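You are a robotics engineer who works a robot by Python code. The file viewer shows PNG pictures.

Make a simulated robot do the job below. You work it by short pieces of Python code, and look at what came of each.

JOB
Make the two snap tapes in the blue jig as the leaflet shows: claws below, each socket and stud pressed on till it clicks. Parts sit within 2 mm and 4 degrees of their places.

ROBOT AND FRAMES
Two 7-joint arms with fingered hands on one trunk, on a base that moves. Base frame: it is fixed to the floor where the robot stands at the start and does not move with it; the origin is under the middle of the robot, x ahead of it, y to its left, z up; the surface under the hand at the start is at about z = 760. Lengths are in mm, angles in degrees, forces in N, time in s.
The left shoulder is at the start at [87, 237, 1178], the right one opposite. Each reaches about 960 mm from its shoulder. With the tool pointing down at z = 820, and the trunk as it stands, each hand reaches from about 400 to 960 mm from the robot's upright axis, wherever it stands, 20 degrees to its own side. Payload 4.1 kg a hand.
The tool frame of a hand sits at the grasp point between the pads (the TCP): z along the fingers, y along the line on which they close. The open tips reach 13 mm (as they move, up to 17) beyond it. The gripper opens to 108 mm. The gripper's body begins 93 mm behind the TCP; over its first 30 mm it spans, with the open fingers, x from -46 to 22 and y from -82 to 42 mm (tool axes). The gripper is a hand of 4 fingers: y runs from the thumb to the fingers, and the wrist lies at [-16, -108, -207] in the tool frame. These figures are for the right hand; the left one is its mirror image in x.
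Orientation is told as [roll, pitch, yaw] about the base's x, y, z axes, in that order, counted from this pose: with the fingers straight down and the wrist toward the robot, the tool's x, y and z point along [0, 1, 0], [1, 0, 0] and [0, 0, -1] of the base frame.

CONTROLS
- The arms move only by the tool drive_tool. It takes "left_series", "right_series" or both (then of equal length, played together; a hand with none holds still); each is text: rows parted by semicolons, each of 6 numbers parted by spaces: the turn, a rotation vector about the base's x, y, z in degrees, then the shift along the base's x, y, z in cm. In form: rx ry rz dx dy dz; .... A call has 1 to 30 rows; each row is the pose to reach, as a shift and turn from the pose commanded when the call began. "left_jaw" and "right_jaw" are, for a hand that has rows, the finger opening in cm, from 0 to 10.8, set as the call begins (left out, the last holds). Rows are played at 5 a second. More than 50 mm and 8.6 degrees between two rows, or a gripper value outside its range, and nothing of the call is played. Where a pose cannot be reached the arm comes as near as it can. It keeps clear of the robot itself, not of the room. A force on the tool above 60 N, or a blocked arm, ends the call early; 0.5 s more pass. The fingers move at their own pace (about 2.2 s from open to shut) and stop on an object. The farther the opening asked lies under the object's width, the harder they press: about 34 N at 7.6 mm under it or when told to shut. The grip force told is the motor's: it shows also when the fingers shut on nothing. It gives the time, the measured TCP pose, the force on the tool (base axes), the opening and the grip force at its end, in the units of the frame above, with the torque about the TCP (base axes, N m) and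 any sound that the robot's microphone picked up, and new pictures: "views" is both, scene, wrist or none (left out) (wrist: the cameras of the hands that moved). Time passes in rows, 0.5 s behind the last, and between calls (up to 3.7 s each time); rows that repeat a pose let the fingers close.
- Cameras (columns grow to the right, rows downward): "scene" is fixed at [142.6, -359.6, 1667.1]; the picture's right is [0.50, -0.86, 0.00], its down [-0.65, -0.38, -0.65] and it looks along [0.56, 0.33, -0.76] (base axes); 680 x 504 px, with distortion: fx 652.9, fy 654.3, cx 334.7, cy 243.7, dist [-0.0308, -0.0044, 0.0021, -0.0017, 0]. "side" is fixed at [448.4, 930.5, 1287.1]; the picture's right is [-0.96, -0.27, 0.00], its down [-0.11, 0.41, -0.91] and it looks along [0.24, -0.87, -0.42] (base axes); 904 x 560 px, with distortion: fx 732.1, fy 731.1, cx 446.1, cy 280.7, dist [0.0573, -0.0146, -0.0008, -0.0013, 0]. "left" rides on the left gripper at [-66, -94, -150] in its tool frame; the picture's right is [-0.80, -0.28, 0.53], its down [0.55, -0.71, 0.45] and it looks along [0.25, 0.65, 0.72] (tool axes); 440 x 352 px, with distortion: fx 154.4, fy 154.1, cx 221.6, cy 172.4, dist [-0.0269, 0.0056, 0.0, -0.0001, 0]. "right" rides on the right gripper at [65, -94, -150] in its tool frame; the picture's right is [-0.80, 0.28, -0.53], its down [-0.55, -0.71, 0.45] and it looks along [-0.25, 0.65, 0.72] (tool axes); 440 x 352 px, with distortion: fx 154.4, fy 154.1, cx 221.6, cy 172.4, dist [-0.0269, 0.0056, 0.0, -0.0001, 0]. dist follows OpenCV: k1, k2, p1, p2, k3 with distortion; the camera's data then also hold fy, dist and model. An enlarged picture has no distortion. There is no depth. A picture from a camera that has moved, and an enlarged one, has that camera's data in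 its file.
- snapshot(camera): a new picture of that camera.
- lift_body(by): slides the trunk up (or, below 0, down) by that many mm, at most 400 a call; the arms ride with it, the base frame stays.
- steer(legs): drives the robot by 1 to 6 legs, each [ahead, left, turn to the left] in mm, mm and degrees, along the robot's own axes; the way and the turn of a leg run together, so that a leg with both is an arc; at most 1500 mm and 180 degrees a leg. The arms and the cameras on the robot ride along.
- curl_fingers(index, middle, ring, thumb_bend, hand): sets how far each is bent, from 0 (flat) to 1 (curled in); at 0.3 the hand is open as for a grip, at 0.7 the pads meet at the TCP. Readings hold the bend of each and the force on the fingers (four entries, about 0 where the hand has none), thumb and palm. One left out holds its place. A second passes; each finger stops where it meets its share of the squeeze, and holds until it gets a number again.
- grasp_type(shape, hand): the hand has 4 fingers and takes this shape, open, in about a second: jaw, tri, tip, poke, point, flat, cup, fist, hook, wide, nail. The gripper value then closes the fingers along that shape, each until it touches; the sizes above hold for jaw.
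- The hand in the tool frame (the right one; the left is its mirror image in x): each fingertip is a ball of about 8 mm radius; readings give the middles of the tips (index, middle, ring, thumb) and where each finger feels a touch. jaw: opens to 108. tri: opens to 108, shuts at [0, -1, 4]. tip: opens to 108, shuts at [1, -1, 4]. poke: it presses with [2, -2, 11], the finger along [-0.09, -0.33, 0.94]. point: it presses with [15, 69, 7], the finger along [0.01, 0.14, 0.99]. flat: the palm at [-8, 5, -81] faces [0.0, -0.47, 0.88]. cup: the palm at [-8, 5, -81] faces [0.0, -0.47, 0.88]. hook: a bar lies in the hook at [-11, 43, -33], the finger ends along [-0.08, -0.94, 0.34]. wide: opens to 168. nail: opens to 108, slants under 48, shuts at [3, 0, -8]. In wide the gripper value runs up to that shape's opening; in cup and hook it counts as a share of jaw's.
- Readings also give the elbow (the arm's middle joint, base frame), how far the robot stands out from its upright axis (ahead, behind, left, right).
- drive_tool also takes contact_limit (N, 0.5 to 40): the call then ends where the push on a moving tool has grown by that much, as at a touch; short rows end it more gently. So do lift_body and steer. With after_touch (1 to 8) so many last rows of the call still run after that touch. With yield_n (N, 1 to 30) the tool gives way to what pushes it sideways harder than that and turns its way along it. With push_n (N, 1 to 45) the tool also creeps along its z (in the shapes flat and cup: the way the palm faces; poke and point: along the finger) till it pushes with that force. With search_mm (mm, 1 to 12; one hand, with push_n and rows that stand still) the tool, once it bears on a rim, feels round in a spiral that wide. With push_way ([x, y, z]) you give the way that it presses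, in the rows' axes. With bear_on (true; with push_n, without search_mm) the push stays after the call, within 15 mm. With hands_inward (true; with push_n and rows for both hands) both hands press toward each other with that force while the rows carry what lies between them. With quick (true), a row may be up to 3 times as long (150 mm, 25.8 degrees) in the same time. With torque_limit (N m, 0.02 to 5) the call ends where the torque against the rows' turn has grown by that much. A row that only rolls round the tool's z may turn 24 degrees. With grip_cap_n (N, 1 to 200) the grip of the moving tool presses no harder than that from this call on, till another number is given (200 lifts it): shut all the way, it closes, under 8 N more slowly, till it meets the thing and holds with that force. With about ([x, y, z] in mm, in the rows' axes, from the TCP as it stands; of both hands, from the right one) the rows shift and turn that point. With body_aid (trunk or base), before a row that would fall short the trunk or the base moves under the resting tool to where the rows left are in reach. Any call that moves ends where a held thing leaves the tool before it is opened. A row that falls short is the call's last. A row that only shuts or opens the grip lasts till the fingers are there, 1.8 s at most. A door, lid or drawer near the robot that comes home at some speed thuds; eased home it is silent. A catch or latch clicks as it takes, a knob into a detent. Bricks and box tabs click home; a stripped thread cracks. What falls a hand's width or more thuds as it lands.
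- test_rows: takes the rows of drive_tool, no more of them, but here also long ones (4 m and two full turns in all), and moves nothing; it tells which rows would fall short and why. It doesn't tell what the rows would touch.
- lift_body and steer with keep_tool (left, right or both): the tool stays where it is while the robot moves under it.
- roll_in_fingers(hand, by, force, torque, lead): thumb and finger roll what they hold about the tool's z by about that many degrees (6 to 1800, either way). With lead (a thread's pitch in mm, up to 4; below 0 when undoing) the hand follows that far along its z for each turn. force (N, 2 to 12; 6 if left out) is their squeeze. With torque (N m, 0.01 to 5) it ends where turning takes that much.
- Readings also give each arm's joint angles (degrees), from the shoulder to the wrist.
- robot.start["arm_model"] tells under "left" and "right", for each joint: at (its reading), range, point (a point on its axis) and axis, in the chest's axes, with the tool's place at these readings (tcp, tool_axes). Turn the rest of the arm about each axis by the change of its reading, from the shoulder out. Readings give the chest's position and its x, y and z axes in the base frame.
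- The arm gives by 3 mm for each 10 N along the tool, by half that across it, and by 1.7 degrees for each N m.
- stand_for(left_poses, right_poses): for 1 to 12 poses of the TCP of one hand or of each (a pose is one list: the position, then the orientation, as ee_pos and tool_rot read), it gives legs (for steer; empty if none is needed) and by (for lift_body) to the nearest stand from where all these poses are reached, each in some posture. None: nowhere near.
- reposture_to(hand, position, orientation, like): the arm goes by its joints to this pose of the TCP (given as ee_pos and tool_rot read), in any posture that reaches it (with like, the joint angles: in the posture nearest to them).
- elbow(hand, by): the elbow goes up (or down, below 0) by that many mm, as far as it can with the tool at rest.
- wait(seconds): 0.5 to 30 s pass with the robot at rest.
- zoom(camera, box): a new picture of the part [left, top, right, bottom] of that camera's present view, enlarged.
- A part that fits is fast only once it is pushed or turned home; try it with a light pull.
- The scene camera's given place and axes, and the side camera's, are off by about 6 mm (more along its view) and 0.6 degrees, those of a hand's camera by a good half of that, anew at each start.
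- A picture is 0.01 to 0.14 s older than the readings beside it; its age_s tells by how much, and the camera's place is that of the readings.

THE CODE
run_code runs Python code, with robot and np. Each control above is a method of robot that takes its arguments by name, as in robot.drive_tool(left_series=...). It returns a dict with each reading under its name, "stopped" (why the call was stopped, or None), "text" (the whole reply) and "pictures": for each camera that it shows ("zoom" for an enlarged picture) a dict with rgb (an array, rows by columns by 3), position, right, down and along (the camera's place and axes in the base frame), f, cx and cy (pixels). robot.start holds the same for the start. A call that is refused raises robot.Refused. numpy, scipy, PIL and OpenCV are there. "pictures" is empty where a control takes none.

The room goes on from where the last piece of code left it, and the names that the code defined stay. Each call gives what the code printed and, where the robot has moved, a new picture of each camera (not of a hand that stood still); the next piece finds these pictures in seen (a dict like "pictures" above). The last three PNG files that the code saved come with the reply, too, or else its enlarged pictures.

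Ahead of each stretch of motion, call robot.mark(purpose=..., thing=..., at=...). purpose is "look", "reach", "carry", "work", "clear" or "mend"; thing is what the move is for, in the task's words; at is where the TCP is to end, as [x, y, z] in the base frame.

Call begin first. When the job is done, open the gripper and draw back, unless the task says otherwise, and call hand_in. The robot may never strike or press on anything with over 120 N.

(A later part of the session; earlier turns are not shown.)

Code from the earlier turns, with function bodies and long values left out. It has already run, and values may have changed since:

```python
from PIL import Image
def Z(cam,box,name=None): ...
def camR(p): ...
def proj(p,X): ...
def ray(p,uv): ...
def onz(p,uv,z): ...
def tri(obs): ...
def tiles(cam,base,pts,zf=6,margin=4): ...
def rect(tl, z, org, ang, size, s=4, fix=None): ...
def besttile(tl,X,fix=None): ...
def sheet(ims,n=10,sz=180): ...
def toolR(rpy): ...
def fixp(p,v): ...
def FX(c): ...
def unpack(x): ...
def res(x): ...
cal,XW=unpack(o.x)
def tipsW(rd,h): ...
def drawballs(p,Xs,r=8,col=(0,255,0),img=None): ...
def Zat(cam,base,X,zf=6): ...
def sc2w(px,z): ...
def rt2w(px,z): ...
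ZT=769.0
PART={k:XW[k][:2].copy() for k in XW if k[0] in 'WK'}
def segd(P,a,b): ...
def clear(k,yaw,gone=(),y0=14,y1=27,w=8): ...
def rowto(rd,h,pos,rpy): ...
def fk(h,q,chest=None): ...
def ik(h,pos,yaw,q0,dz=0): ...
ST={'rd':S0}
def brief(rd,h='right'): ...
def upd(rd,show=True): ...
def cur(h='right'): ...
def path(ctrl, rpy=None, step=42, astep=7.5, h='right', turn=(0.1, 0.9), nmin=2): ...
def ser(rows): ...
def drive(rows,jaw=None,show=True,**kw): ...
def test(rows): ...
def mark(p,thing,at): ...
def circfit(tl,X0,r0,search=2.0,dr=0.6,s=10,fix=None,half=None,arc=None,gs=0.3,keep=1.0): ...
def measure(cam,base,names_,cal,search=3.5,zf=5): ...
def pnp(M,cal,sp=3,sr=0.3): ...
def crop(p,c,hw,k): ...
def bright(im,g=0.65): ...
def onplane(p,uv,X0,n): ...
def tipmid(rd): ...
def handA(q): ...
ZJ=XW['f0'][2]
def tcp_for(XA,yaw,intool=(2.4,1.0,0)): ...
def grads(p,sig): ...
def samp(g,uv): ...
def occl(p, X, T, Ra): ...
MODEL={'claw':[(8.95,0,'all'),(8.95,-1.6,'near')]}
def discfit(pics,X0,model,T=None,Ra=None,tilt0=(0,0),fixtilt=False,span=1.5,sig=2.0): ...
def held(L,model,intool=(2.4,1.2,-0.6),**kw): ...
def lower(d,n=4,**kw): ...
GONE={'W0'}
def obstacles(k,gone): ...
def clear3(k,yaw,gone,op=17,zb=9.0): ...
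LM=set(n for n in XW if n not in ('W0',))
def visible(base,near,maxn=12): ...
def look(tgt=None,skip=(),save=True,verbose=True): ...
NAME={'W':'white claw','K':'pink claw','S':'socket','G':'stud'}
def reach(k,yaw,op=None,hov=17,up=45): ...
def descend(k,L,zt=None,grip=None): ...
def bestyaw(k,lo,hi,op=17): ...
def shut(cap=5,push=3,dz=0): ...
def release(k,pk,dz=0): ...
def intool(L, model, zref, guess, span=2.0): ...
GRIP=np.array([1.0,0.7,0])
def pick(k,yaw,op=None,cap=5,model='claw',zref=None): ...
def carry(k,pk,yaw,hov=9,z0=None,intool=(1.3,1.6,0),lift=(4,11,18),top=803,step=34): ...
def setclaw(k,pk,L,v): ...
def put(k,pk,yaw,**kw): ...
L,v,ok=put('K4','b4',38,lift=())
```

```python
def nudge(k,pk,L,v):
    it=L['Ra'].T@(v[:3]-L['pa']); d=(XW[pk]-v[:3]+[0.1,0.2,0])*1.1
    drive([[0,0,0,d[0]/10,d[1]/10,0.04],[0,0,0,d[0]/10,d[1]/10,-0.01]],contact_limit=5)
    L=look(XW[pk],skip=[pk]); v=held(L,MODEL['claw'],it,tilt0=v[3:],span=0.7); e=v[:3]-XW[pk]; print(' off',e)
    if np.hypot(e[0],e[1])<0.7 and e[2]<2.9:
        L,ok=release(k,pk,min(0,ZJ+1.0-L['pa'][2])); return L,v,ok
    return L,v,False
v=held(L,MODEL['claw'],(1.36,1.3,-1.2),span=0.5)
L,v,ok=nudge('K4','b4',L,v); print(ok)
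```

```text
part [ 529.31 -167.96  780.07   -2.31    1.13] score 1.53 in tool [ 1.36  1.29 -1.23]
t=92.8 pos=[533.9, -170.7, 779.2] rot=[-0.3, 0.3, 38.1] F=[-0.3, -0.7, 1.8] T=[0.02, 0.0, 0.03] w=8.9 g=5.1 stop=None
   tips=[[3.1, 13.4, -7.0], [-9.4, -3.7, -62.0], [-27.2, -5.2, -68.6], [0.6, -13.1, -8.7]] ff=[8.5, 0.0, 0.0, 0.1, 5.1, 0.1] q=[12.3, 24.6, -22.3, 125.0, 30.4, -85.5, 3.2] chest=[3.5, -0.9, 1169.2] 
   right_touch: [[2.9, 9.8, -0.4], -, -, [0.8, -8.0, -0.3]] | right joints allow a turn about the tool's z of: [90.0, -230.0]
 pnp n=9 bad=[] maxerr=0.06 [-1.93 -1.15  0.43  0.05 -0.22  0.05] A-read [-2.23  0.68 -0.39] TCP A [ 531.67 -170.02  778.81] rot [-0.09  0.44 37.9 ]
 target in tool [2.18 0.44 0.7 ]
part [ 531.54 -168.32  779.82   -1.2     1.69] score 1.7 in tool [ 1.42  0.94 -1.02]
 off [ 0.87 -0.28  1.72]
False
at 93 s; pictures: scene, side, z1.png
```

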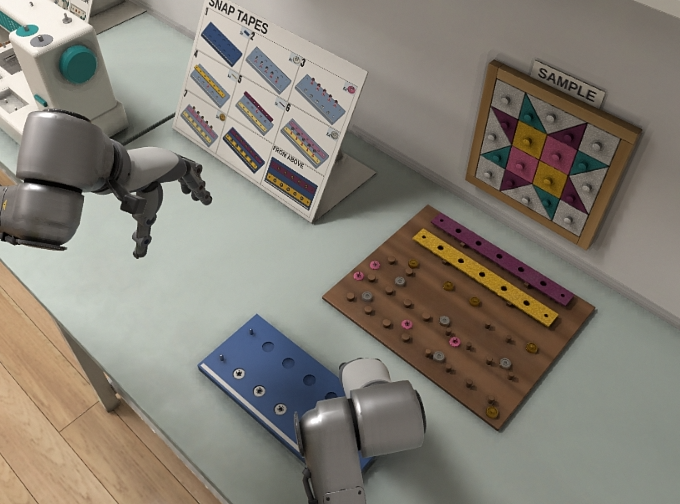

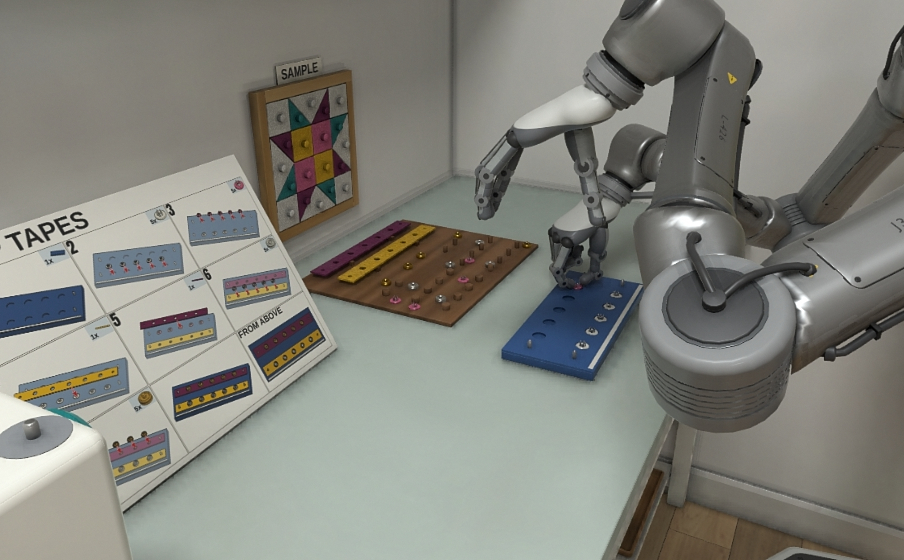

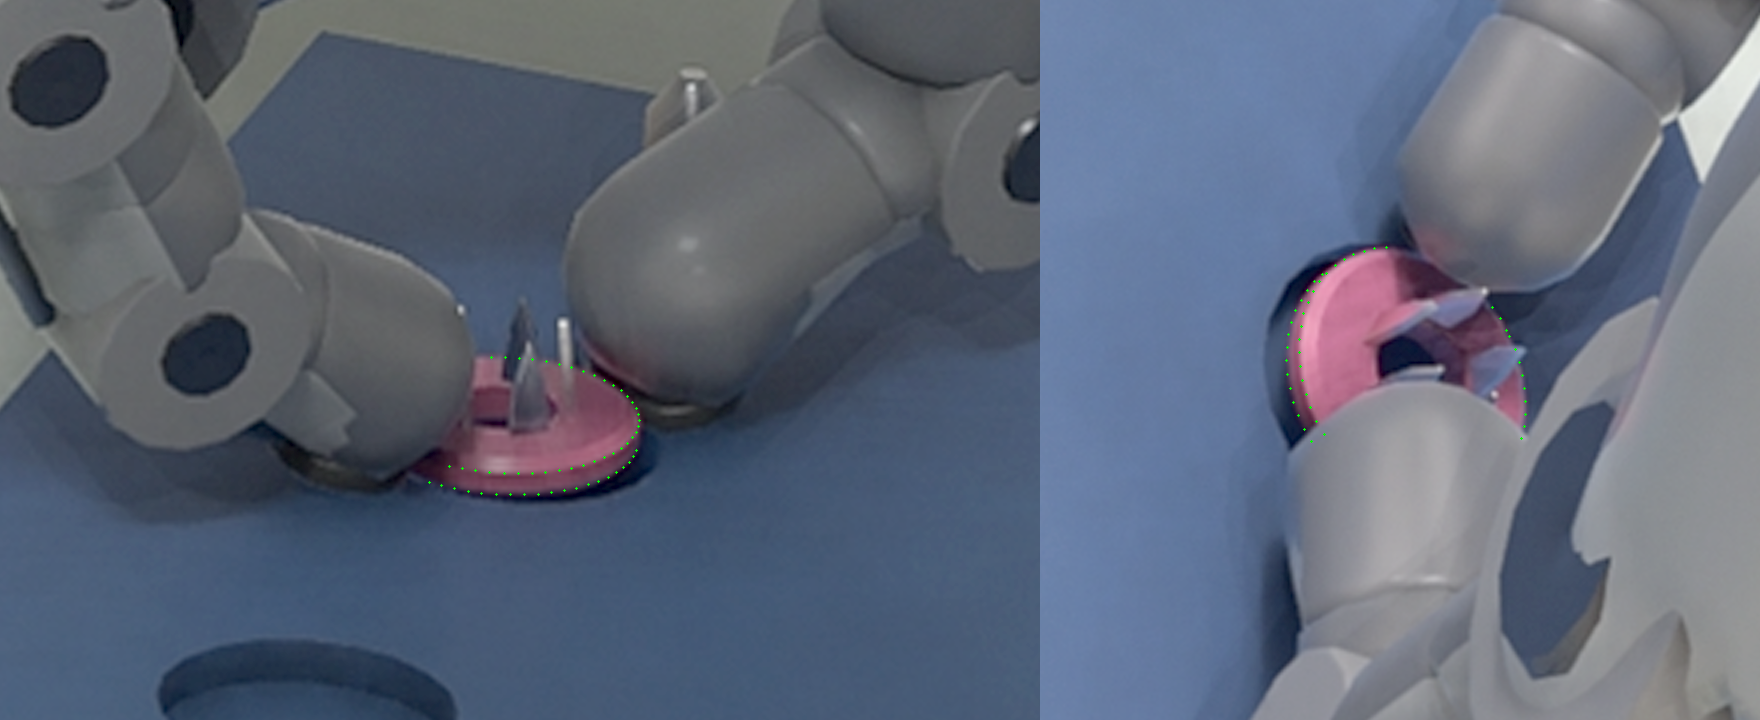

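```python
drive([[0,0,0,-0.06,0.035,0]])
L=look(XW['b4'],skip=['b4']); v=held(L,MODEL['claw'],(1.4,1,-1),span=0.6); e=v[:3]-XW['b4']; print(' off',e)
if np.hypot(e[0],e[1])<0.75:
    L,ok=release('K4','b4'); print(ok)
```

```text
t=93.5 pos=[533.8, -170.7, 779.3] rot=[-0.3, 0.2, 37.9] F=[0.4, -0.9, 4.4] T=[0.09, 0.01, 0.0] w=9.5 g=5.0 stop=None
   tips=[[3.1, 13.4, -7.0], [-8.9, -1.7, -60.9], [-27.2, -5.2, -68.6], [1.4, -13.0, -8.7]] ff=[10.7, 0.1, 0.0, 0.0, 6.1, 0.0] q=[12.2, 24.6, -22.3, 125.0, 30.3, -85.5, 3.2] chest=[3.5, -1.0, 1169.2] 
   right_touch: [[3.1, 10.1, 1.3], -, -, [1.4, -8.5, -1.1]] | right joints allow a turn about the tool's z of: [90.0, -230.0]
 pnp n=9 bad=[] maxerr=0.33 [-2.04 -1.18  0.31  0.06 -0.17  0.04] A-read [-2.21  0.7  -0.33] TCP A [ 531.59 -170.    778.97] rot [-0.15  0.35 37.87]
 target in tool [2.11 0.48 0.85]
part [ 531.46 -168.21  780.02   -1.75    2.66] score 1.72 in tool [ 1.49  0.99 -1.06]
 off [ 0.79 -0.17  1.91]
at 94 s; pictures: scene, side, z1.png
```

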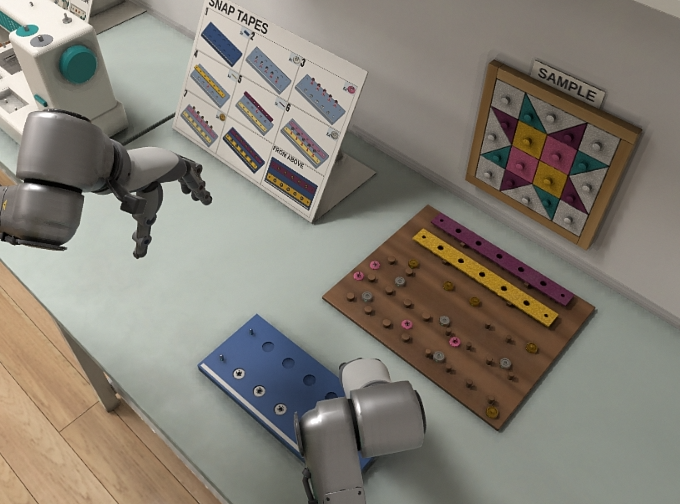

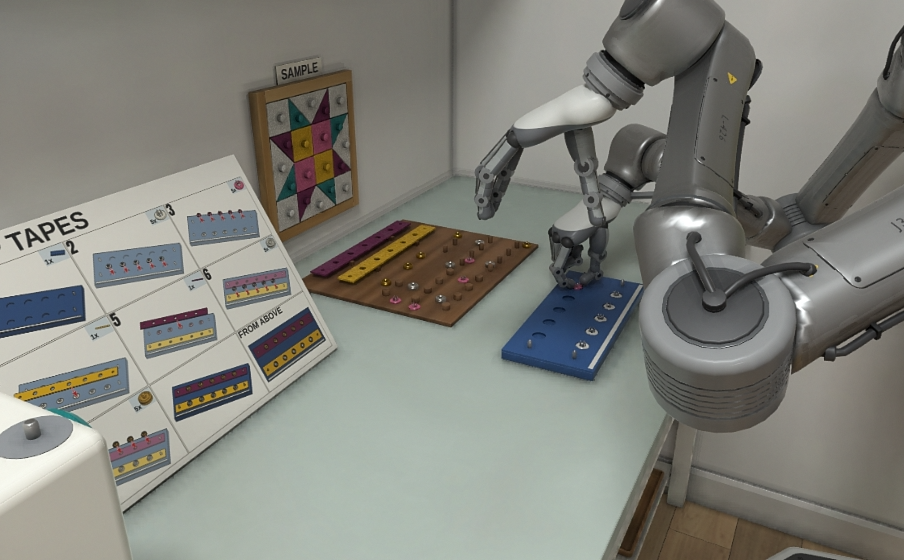

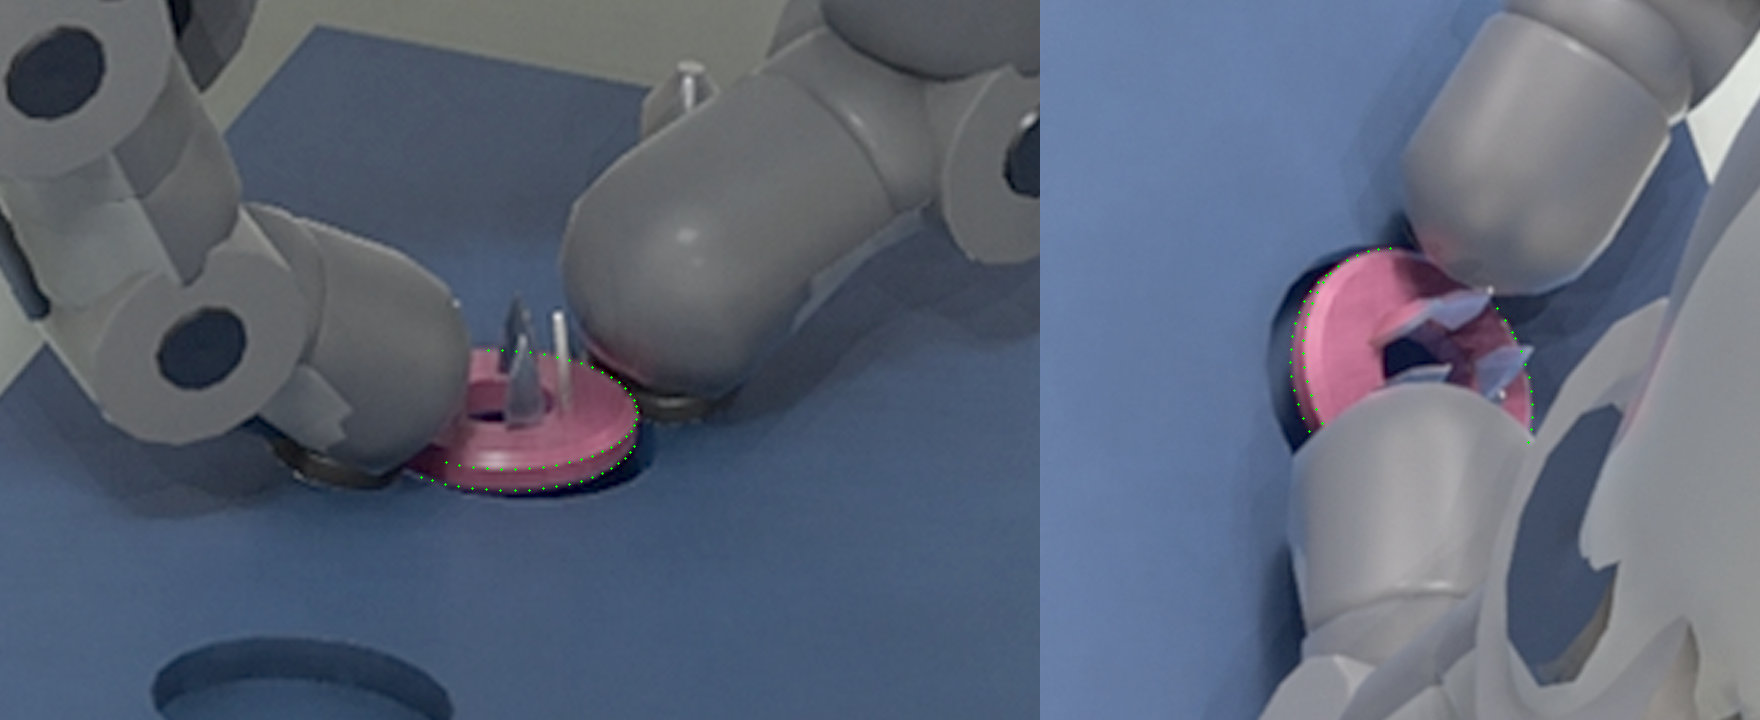

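```python
L,ok=release('K4','b4',0.2); print(ok)
```

```text
t=95.2 pos=[532.5, -170.8, 777.9] rot=[-0.1, 0.3, 38.1] F=[0.1, -1.3, 3.2] T=[0.03, -0.04, 0.02] w=18.2 g=0.0 stop=None
   tips=[[2.1, 18.0, -6.7], [-8.9, -1.7, -60.9], [-27.2, -5.2, -68.6], [0.2, -16.8, -9.2]] ff=[2.5, 0.0, 0.1, 0.0, 0.0, 0.0] q=[12.2, 24.6, -22.3, 125.2, 30.3, -85.6, 3.2] chest=[3.6, -0.9, 1169.2] 
   right_touch: [[6.4, 15.1, 0.7], -, -, -] | right joints allow a turn about the tool's z of: [90.0, -230.0]
 pnp n=9 bad=[] maxerr=0.3 [-2.38 -1.2   1.88  0.03 -0.2   0.22] A-read [-2.04  1.17  0.98] TCP A [ 530.46 -169.63  778.88] rot [-0.1   0.42 37.93]
 target in tool [1.13 1.15 0.76]
part [ 530.4  -168.14  777.53    0.27    0.04] score 1.37 in tool [1.22 0.88 1.34]
 seated [-0.27 -0.1  -0.58] [0.27 0.04]
True
at 95 s; pictures: scene, right, side, z1.png
```

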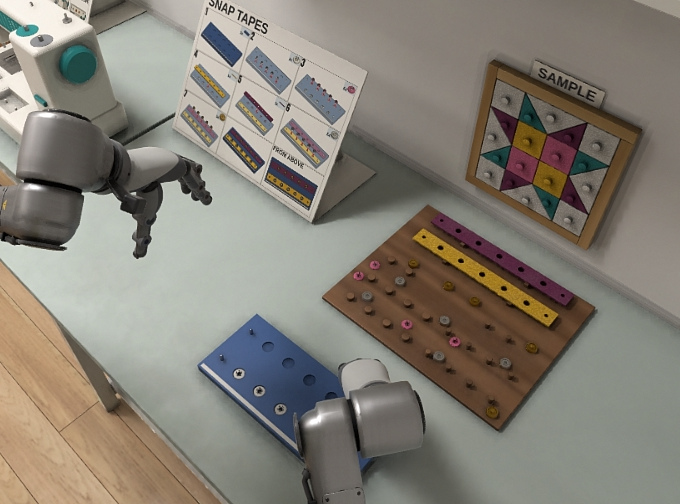

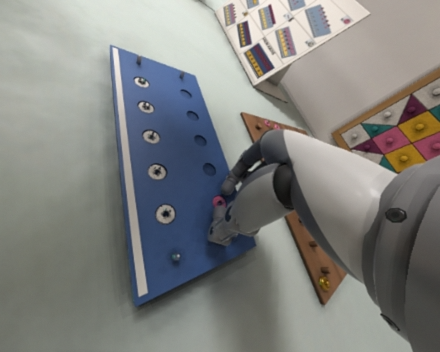

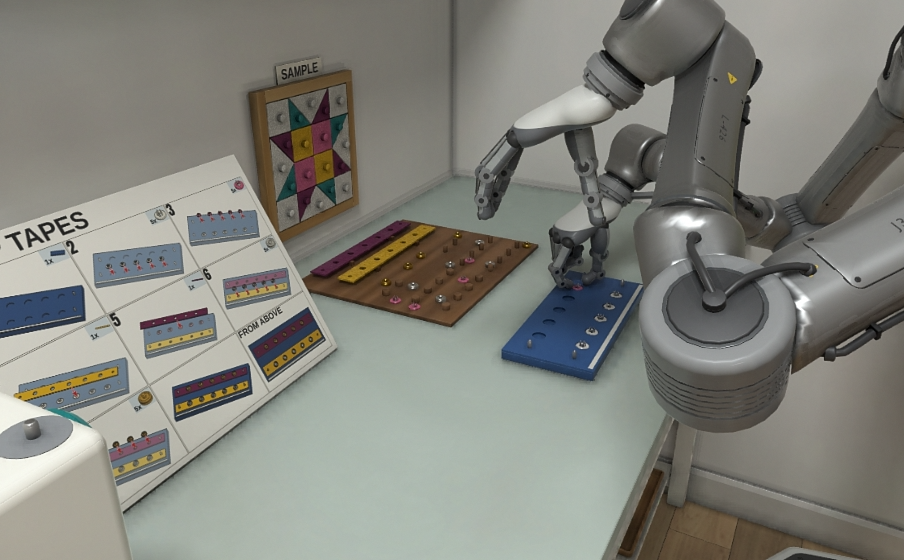

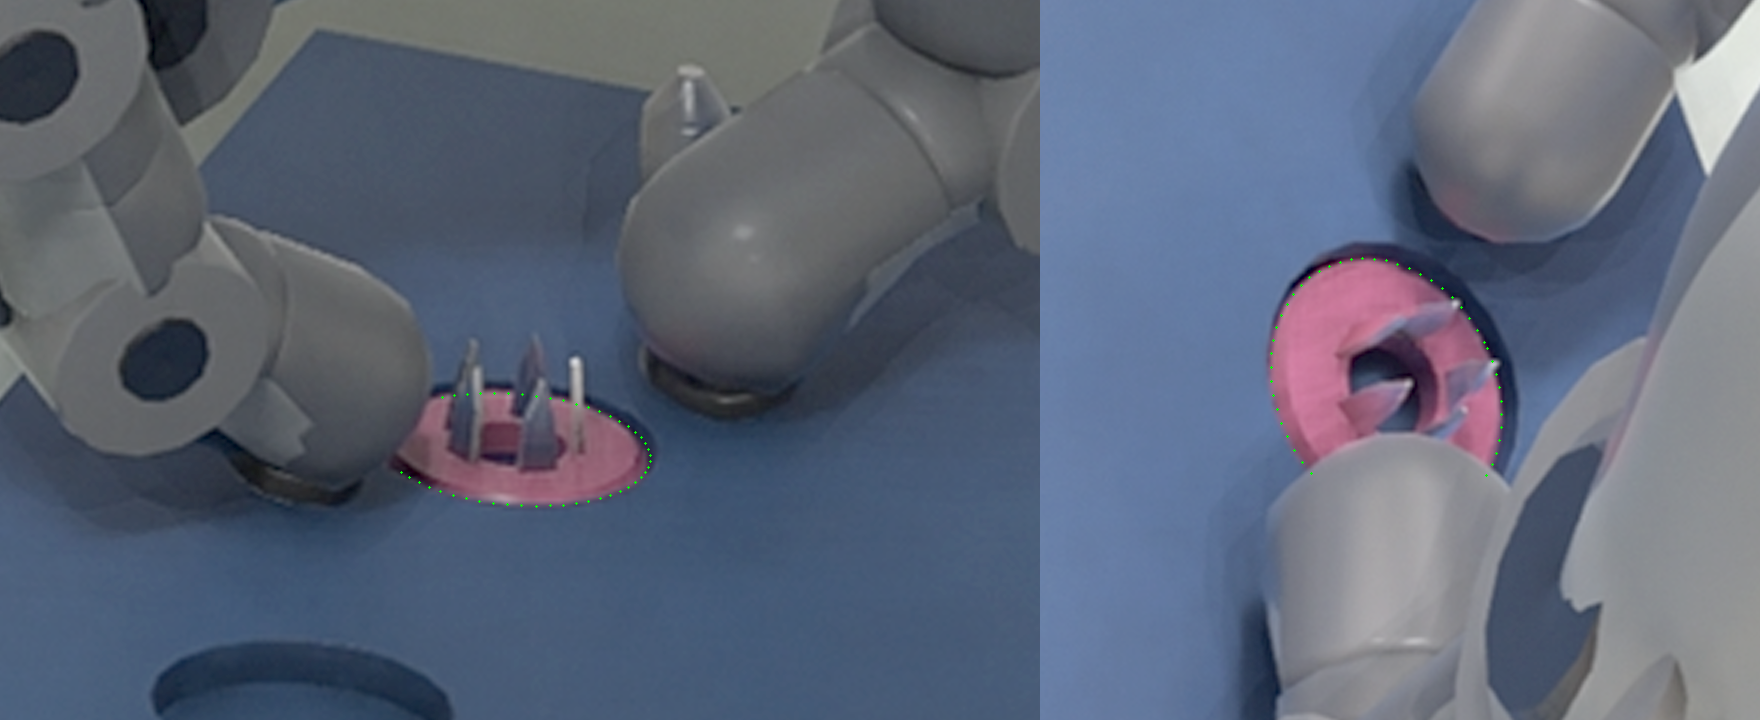

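```python
def setclaw(k,pk,L,v):
    it=L['Ra'].T@(v[:3]-L['pa'])
    d=XW[pk]-v[:3]+[0.35,0.3,0]; d[2]=(ZJ+0.8)-L['pa'][2]; print(' lower',d)
    lower(d,n=4,contact_limit=5)
    L=look(XW[pk],skip=[pk]); v=held(L,MODEL['claw'],it,tilt0=v[3:],span=0.7); e=v[:3]-XW[pk]; print(' off',e); ST['v']=v
    if np.hypot(e[0],e[1])<0.72 and e[2]<3.0: return release(k,pk,min(0,ZJ+1.2-L['pa'][2]))
    return L,False
L,ok=pick('K3',7); print(ok)
```

```text
test: every row is in reach
t=97.5 pos=[730.0, -245.6, 784.4] rot=[0.0, 0.1, 7.3] F=[-0.6, 0.6, 0.4] T=[0.0, 0.01, -0.03] w=17.4 g=0.1 stop=None
   tips=[[1.8, 17.1, -6.8], [-8.9, -4.0, -50.3], [-27.0, -7.2, -60.0], [0.2, -16.8, -9.2]] ff=[0.0, 0.0, 0.0, 0.0, 0.0, 0.0] q=[31.6, 20.9, -16.5, 90.1, 19.0, -77.2, 18.5] chest=[4.4, 0.7, 1169.0] 
   right joints allow a turn about the tool's z of: [130.0, -100.0]
 pnp n=11 bad=[] maxerr=0.13 [-1.35 -0.77  0.91  0.14 -0.32  0.25] A-read [-2.2  -0.04  0.86] TCP A [ 727.8  -245.64  785.26] rot [0.28 0.16 7.02]
 target in tool [ 0.47  1.   16.25]
 part [ 728.77 -244.98  771.33] free fit z 770.94 in tool [ 0.47  1.08 13.92] score 0.94
 seen - known [ 0.1 -0. ]
 descend [  0.35  -0.41 -16.96]
t=98.8 pos=[732.3, -247.6, 768.5] rot=[-0.1, 0.0, 7.2] F=[0.6, -0.1, 1.4] T=[0.02, 0.0, -0.01] w=17.7 g=0.1 stop=None
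   tips=[[2.0, 17.4, -8.3], [-8.9, -4.0, -50.3], [-27.0, -7.2, -60.0], [0.2, -16.8, -9.2]] ff=[1.8, 0.1, 0.0, 0.0, 0.0, 0.1] q=[31.0, 20.5, -17.0, 88.2, 18.4, -74.7, 18.1] chest=[4.2, 0.7, 1169.0] 
   right_touch: [[5.8, 13.3, 0.9], -, -, -] | right joints allow a turn about the tool's z of: [120.0, -100.0]
 pnp n=11 bad=[] maxerr=0.18 [-1.39  0.54 -0.08  0.07 -0.16  0.12] A-read [-3.58  1.31  1.29] TCP A [ 728.72 -246.29  769.79] rot [-0.04  0.1   7.02]
 target in tool [1.3  0.11 0.79]
 part [ 728.78 -245.01  771.33] free fit z 771.33 in tool [ 1.25  0.22 -1.54] score 1.02
t=100.6 pos=[732.1, -247.5, 768.9] rot=[0.0, 0.0, 7.2] F=[0.1, -0.7, 5.4] T=[0.01, -0.03, -0.03] w=9.8 g=4.8 stop=None
   tips=[[2.1, 13.1, -7.5], [-9.0, -2.7, -61.5], [-26.4, -5.9, -67.9], [0.1, -12.2, -8.9]] ff=[7.2, 0.1, 0.0, 0.0, 6.6, 0.0] q=[31.0, 20.4, -17.0, 88.2, 18.4, -74.8, 18.2] chest=[4.1, 0.8, 1169.0] 
   left_mean force: [-0.13, -0.01, 0.09] | right_mean force: [1.02, -0.42, 2.53] | right_touch: [[2.1, 10.5, -0.7], -, -, [0.0, -7.0, -0.9]] | right joints allow a turn about the tool's z of: [120.0, -100.0]
 pnp n=11 bad=[] maxerr=0.1 [-1.58  0.58  0.03  0.06 -0.15  0.12] A-read [-3.58  1.39  1.13] TCP A [ 728.52 -246.11  770.03] rot [-0.04  0.09  7.  ]
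 target in tool [1.11 0.29 1.03]
 part [ 729.85 -244.22  771.33] free fit z 771.67 in tool [ 1.72  1.55 -1.3 ] score 0.73
 both cams [ 1.78  1.48 -1.42] [771.44  -0.73  -0.32] 1.37
True
at 101 s; pictures: scene, right, side, z2.png, z1.png
```

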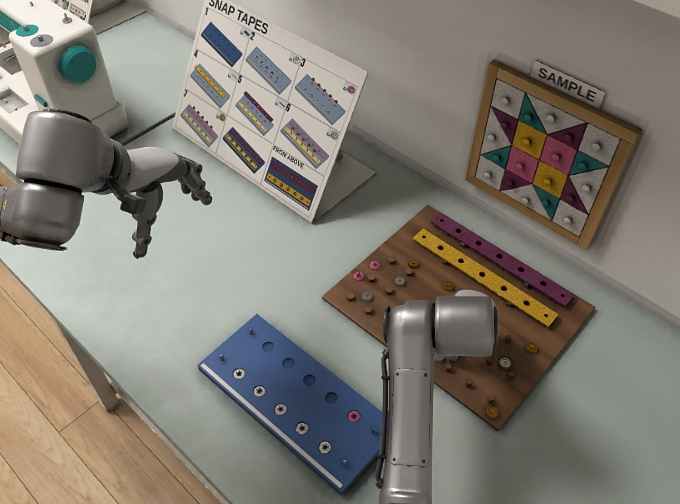

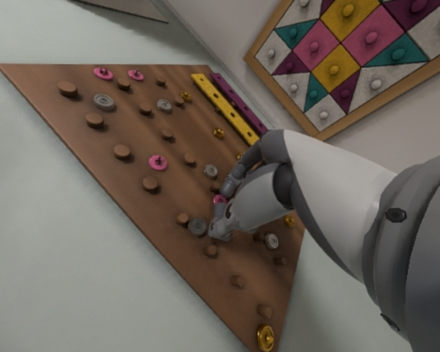

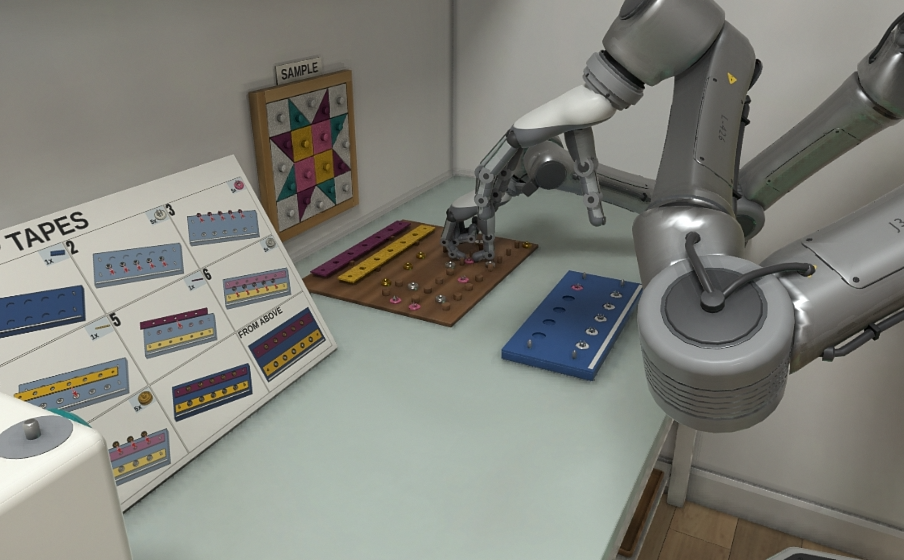

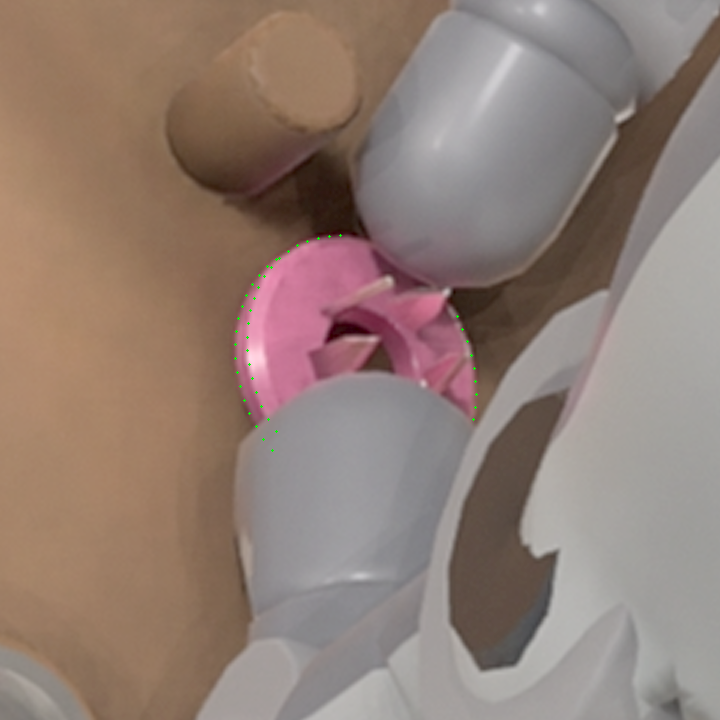

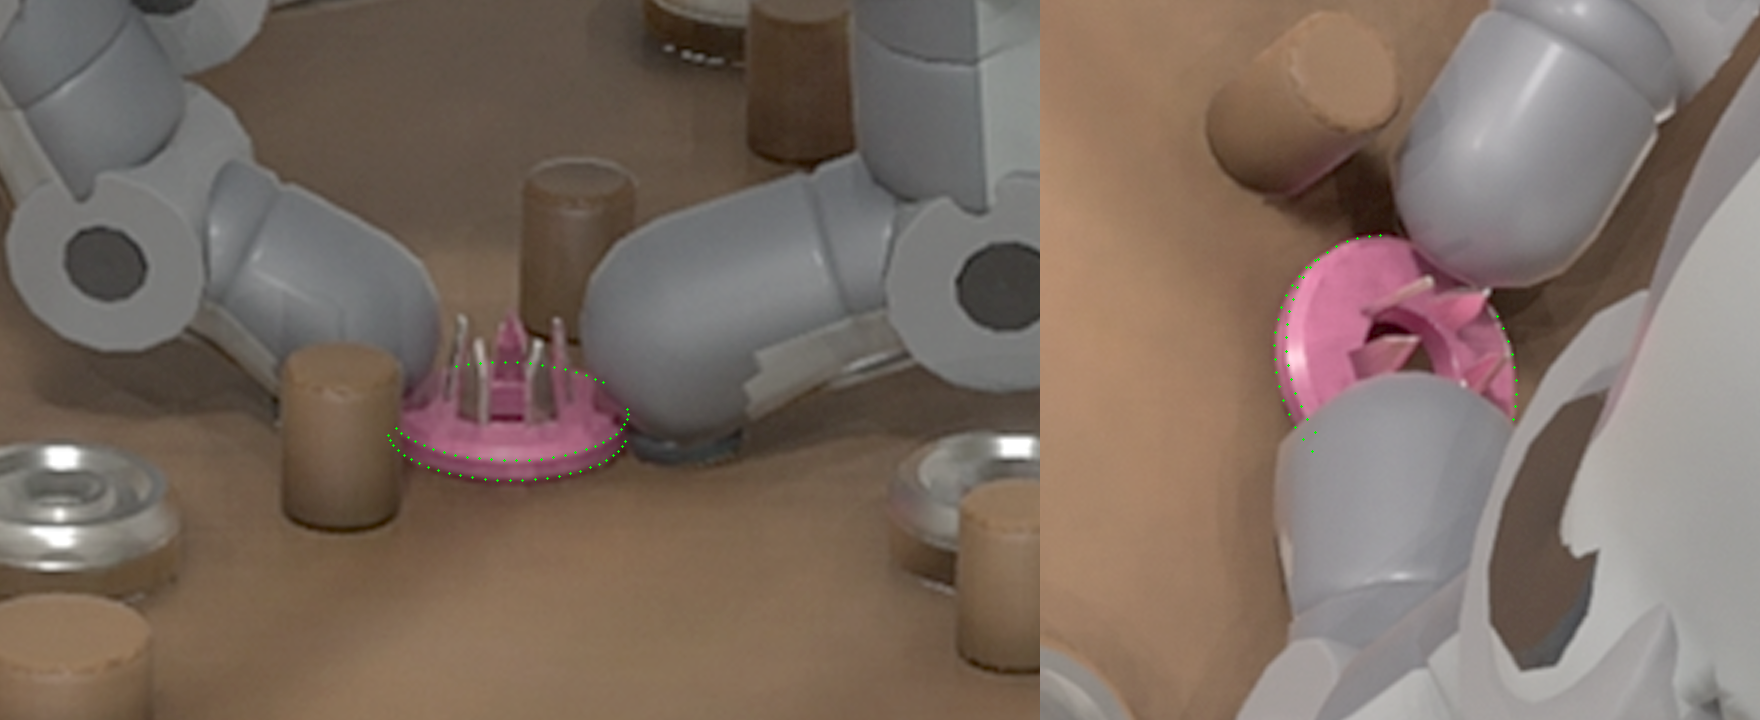

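```python
GRIP=np.array([0.7,0.9,0])
L,v,ok=put('K3','b3',30,intool=(1.9,1.9,0),hov=8); print(ok)
```

```text
test: every row is in reach
t=103.8 pos=[540.1, -127.2, 784.1] rot=[-0.1, -0.3, 29.9] F=[-0.1, 0.6, 0.4] T=[0.03, 0.01, -0.02] w=8.4 g=2.8 stop=None
   tips=[[3.8, 14.9, -7.1], [-9.1, -3.1, -57.4], [-26.6, -6.7, -65.6], [0.1, -12.2, -8.9]] ff=[3.3, 0.0, 0.0, 0.0, 3.0, 0.1] q=[14.4, 19.3, -28.1, 124.2, 18.8, -87.6, 13.6] chest=[3.5, 0.1, 1169.5] 
   right_touch: [[2.2, 10.1, 0.8], -, -, [1.4, -7.1, -0.2]] | right joints allow a turn about the tool's z of: [80.0, -240.0]
 pnp n=8 bad=[] maxerr=0.05 [-2.06 -1.19  1.43  0.03 -0.18  0.15] A-read [-1.95  0.95  0.71] TCP A [ 538.15 -126.25  784.81] rot [-0.1  -0.21 29.71]
 target in tool [1.35 2.21 6.71]
part [ 538.43 -123.44  785.65   -5.75    3.36] score 1.77 in tool [ 2.3   1.64 -0.84]
[-1.    0.54  7.54]
 lower [ 1.35 -0.24 -5.9 ]
t=105.1 pos=[541.1, -127.4, 779.1] rot=[-0.1, -0.3, 29.8] F=[0.8, 0.1, 0.4] T=[-0.02, 0.0, 0.02] w=8.3 g=3.6 stop=None
   tips=[[3.8, 14.9, -7.1], [-9.1, -3.1, -57.4], [-26.6, -6.7, -65.6], [0.8, -11.4, -8.0]] ff=[3.6, 0.0, 0.0, 0.0, 3.1, 0.1] q=[14.0, 19.3, -28.3, 123.5, 18.5, -86.7, 13.4] chest=[3.5, 0.1, 1169.5] 
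   right_touch: [[2.1, 10.4, 1.0], -, -, [1.4, -6.8, 0.2]] | right joints allow a turn about the tool's z of: [70.0, -230.0]
 pnp n=8 bad=[] maxerr=0.06 [-0.89  0.45  1.1  -0.02 -0.21  0.08] A-read [-2.5   1.12  0.15] TCP A [ 538.6  -126.28  779.25] rot [-0.05 -0.19 29.67]
 target in tool [1.59 1.85 1.15]
part [ 538.6  -123.54  780.24   -5.28    3.52] score 1.49 in tool [ 2.38  1.36 -0.99]
 off [-0.83  0.44  2.14]
False
at 105 s; pictures: scene, right, side, z0.png, z1.png
```

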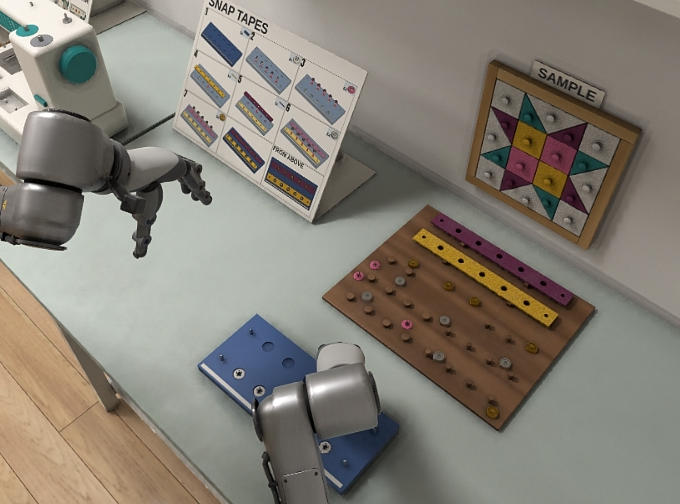

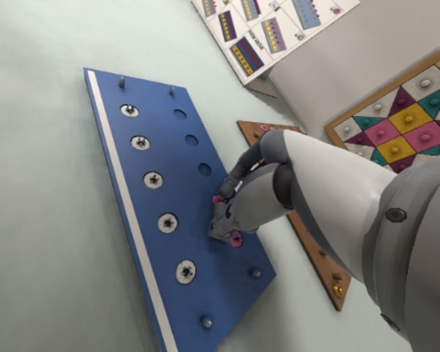

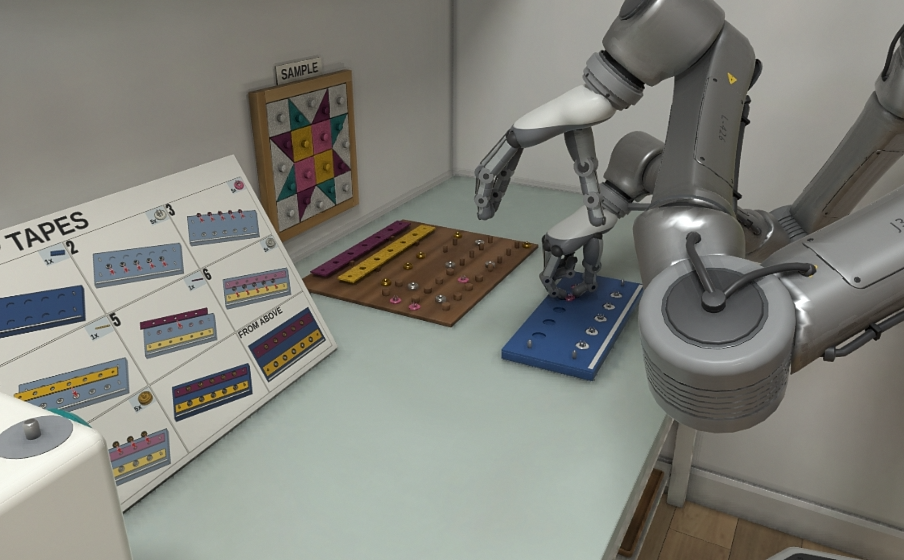

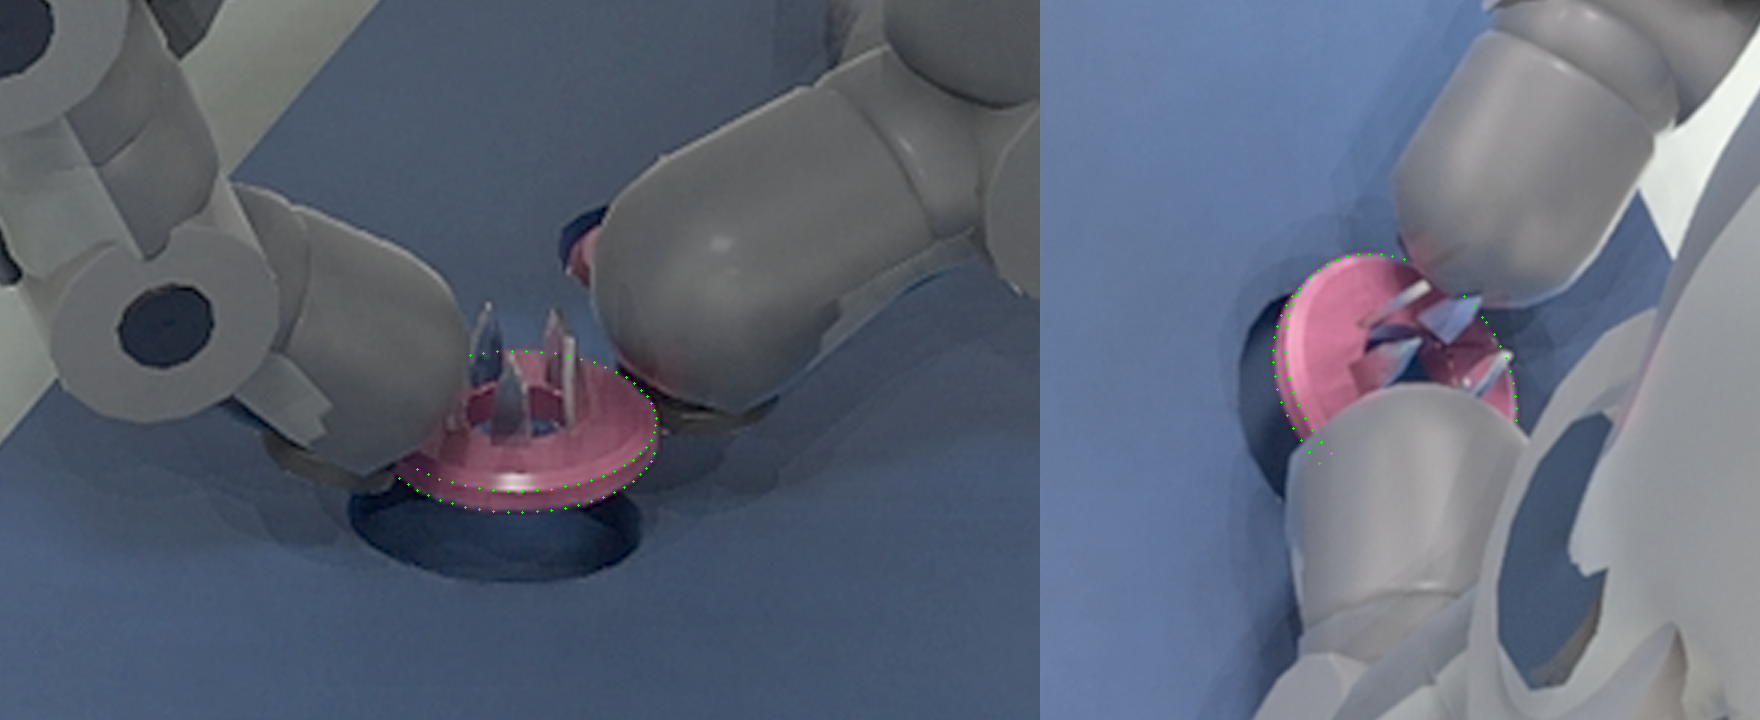

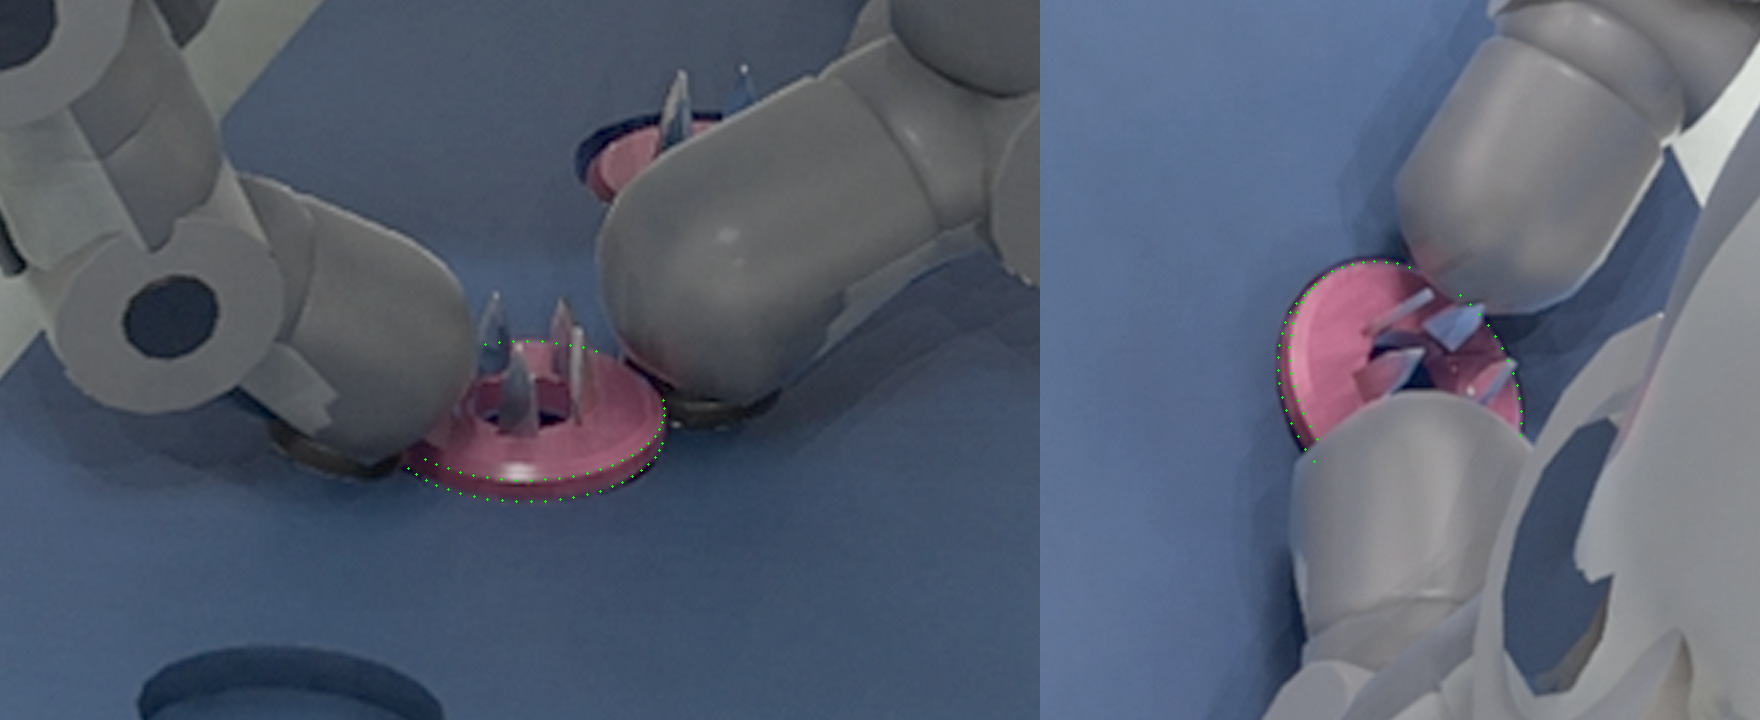

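```python
def fine(k,pk,L,v,g=0.85):
    it=L['Ra'].T@(v[:3]-L['pa']); d=(XW[pk]-v[:3]+[0,0.2,0])*g
    drive([[0,0,0,d[0]/10,d[1]/10,-0.02]])
    L=look(XW[pk],skip=[pk]); v=held(L,MODEL['claw'],it,tilt0=v[3:],span=0.7); e=v[:3]-XW[pk]; print(' off',e); ST['v']=v
    if np.hypot(e[0],e[1])<0.8 and e[2]<3: return release(k,pk,min(0,ZJ+1.2-L['pa'][2]))
    return L,False
L,ok=fine('K3','b3',L,ST['v']); print(ok)
if ok:
    Image.open('z1.png').save('z0.png'); L,ok=pick('K2',74); print(ok)
```

```text
t=105.8 pos=[541.8, -127.3, 778.9] rot=[-0.1, -0.4, 29.9] F=[-0.6, -0.7, 1.4] T=[0.03, -0.02, 0.0] w=8.5 g=3.1 stop=None
   tips=[[1.1, 13.1, -7.5], [-9.1, -3.1, -57.4], [-26.6, -6.7, -65.6], [1.3, -13.1, -8.6]] ff=[5.4, 0.1, 0.0, 0.0, 3.3, 0.0] q=[14.1, 19.3, -28.3, 123.3, 18.5, -86.6, 13.4] chest=[3.2, 0.1, 1169.5] 
   right_touch: [[2.5, 11.7, 0.5], -, -, [-0.1, -8.2, 0.3]] | right joints allow a turn about the tool's z of: [70.0, -230.0]
 pnp n=8 bad=[] maxerr=0.06 [-1.75 -0.57  1.42  0.05 -0.2   0.09] A-read [-2.47  1.1   0.22] TCP A [ 539.33 -126.2   779.12] rot [-0.05 -0.2  29.68]
 target in tool [1.88 1.18 1.02]
part [ 539.4  -123.73  779.84   -4.73    1.75] score 1.72 in tool [ 2.11  1.29 -0.71]
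 off [-0.03  0.25  1.73]
t=107.0 pos=[541.7, -127.1, 778.7] rot=[-0.1, -0.4, 29.9] F=[-0.1, 0.1, 1.8] T=[0.03, -0.03, 0.0] w=18.1 g=0.1 stop=None
   tips=[[2.2, 18.0, -6.6], [-9.1, -3.1, -57.4], [-26.6, -6.7, -65.6], [0.0, -16.8, -8.8]] ff=[1.5, 0.0, 0.0, 0.0, 0.0, 0.0] q=[14.1, 19.3, -28.3, 123.3, 18.5, -86.6, 13.4] chest=[3.3, 0.1, 1169.5] 
   left_mean force: [-0.09, 0.12, 0.19] | right_mean force: [-0.36, -0.39, 1.24] | right_touch: [[4.9, 16.4, 1.0], -, -, -] | right joints allow a turn about the tool's z of: [70.0, -230.0]
 pnp n=8 bad=[] maxerr=0.07 [-1.8  -0.51  1.72  0.04 -0.19  0.09] A-read [-2.33  1.07 -0.06] TCP A [ 539.37 -126.03  778.64] rot [-0.06 -0.18 29.68]
 target in tool [1.75 1.06 0.54]
part [ 538.89 -123.84  777.51    0.38    1.47] score 1.37 in tool [2.14 0.66 1.13]
 seated [-0.54  0.14 -0.6 ] [0.38 1.47]
True
test: every row is in reach
t=109.7 pos=[722.7, -165.0, 784.1] rot=[0.3, 0.1, 73.7] F=[-0.5, 0.1, -1.3] T=[-0.01, 0.01, -0.02] w=16.7 g=0.0 stop=None
   tips=[[2.0, 16.5, -5.9], [-8.8, -4.0, -51.5], [-27.1, -7.5, -60.3], [0.0, -16.8, -8.8]] ff=[0.0, 0.0, 0.1, 0.0, 0.0, 0.0] q=[44.8, 25.9, -22.9, 74.9, 67.1, -80.6, -44.9] chest=[5.0, -0.7, 1168.4] 
   right joints allow a turn about the tool's z of: [190.0, -40.0]
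 pnp n=12 bad=[] maxerr=0.19 [-1.48 -3.01  1.19  0.05 -0.23  0.06] A-read [-2.43  0.43  1.26] TCP A [ 720.27 -164.57  785.36] rot [ 0.44  0.32 73.75]
 target in tool [ 0.61  1.68 16.35]
 part [ 720.05 -162.94  771.33] free fit z 771.78 in tool [ 0.56  1.58 14.02] score 0.86
 seen - known [ 0.04 -0.1 ]
 descend [  0.18   0.62 -17.06]
t=111.0 pos=[722.3, -165.1, 768.4] rot=[0.2, 0.2, 73.7] F=[1.0, 0.1, 2.5] T=[0.04, 0.01, -0.04] w=17.3 g=0.0 stop=None
   tips=[[2.3, 15.9, -8.2], [-8.8, -4.0, -51.5], [-27.1, -7.5, -60.3], [0.0, -16.8, -8.8]] ff=[2.6, 0.0, 0.0, 0.1, 0.0, 0.0] q=[44.4, 25.2, -23.4, 73.2, 66.7, -79.1, -46.3] chest=[4.8, -0.6, 1168.5] 
   right_touch: [[5.4, 13.0, 1.9], -, -, -] | right joints allow a turn about the tool's z of: [190.0, -40.0]
 pnp n=11 bad=[] maxerr=0.18 [-1.68 -2.18  2.18  0.01 -0.27  0.16] A-read [-1.85  1.5   1.14] TCP A [ 720.45 -163.6   769.54] rot [ 0.32  0.35 73.67]
 target in tool [0.64 0.61 0.54]
 part [ 720.15 -162.98  771.33] free fit z 772.7 in tool [ 0.48  0.5  -1.79] score 0.93
t=112.5 pos=[722.6, -163.6, 769.6] rot=[0.2, 0.2, 73.7] F=[0.2, 0.7, 2.4] T=[0.08, 0.0, -0.02] w=8.5 g=5.0 stop=None
   tips=[[3.4, 14.1, -7.1], [-9.4, -4.2, -59.5], [-27.0, -8.5, -67.3], [1.5, -11.2, -7.7]] ff=[7.0, 0.0, 0.0, 0.0, 4.7, 0.0] q=[44.4, 25.2, -23.4, 73.3, 66.7, -79.2, -46.2] chest=[4.7, -0.4, 1168.4] 
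   left_mean force: [0.03, 0.03, 0.12] | right_mean force: [0.98, 1.05, 3.65] | right_touch: [[1.7, 9.6, 0.1], -, -, [0.5, -7.2, 0.6]] | right joints allow a turn about the tool's z of: [190.0, -40.0]
 pnp n=11 bad=[] maxerr=0.2 [-1.65 -0.67  1.83  0.12 -0.22  0.01] A-read [-2.28  0.33  0.52] TCP A [ 720.32 -163.27  770.12] rot [ 0.29  0.31 73.68]
 target in tool [0.41 0.33 1.12]
 part [ 719.74 -161.46  771.33] free fit z 772.36 in tool [ 1.07  1.57 -1.21] score 0.64
 both cams [ 1.12  1.54 -1.28] [771.4    0.28  -0.79] 1.16
True
at 112 s; pictures: scene, right, side, z0.png, z2.png, z1.png
```

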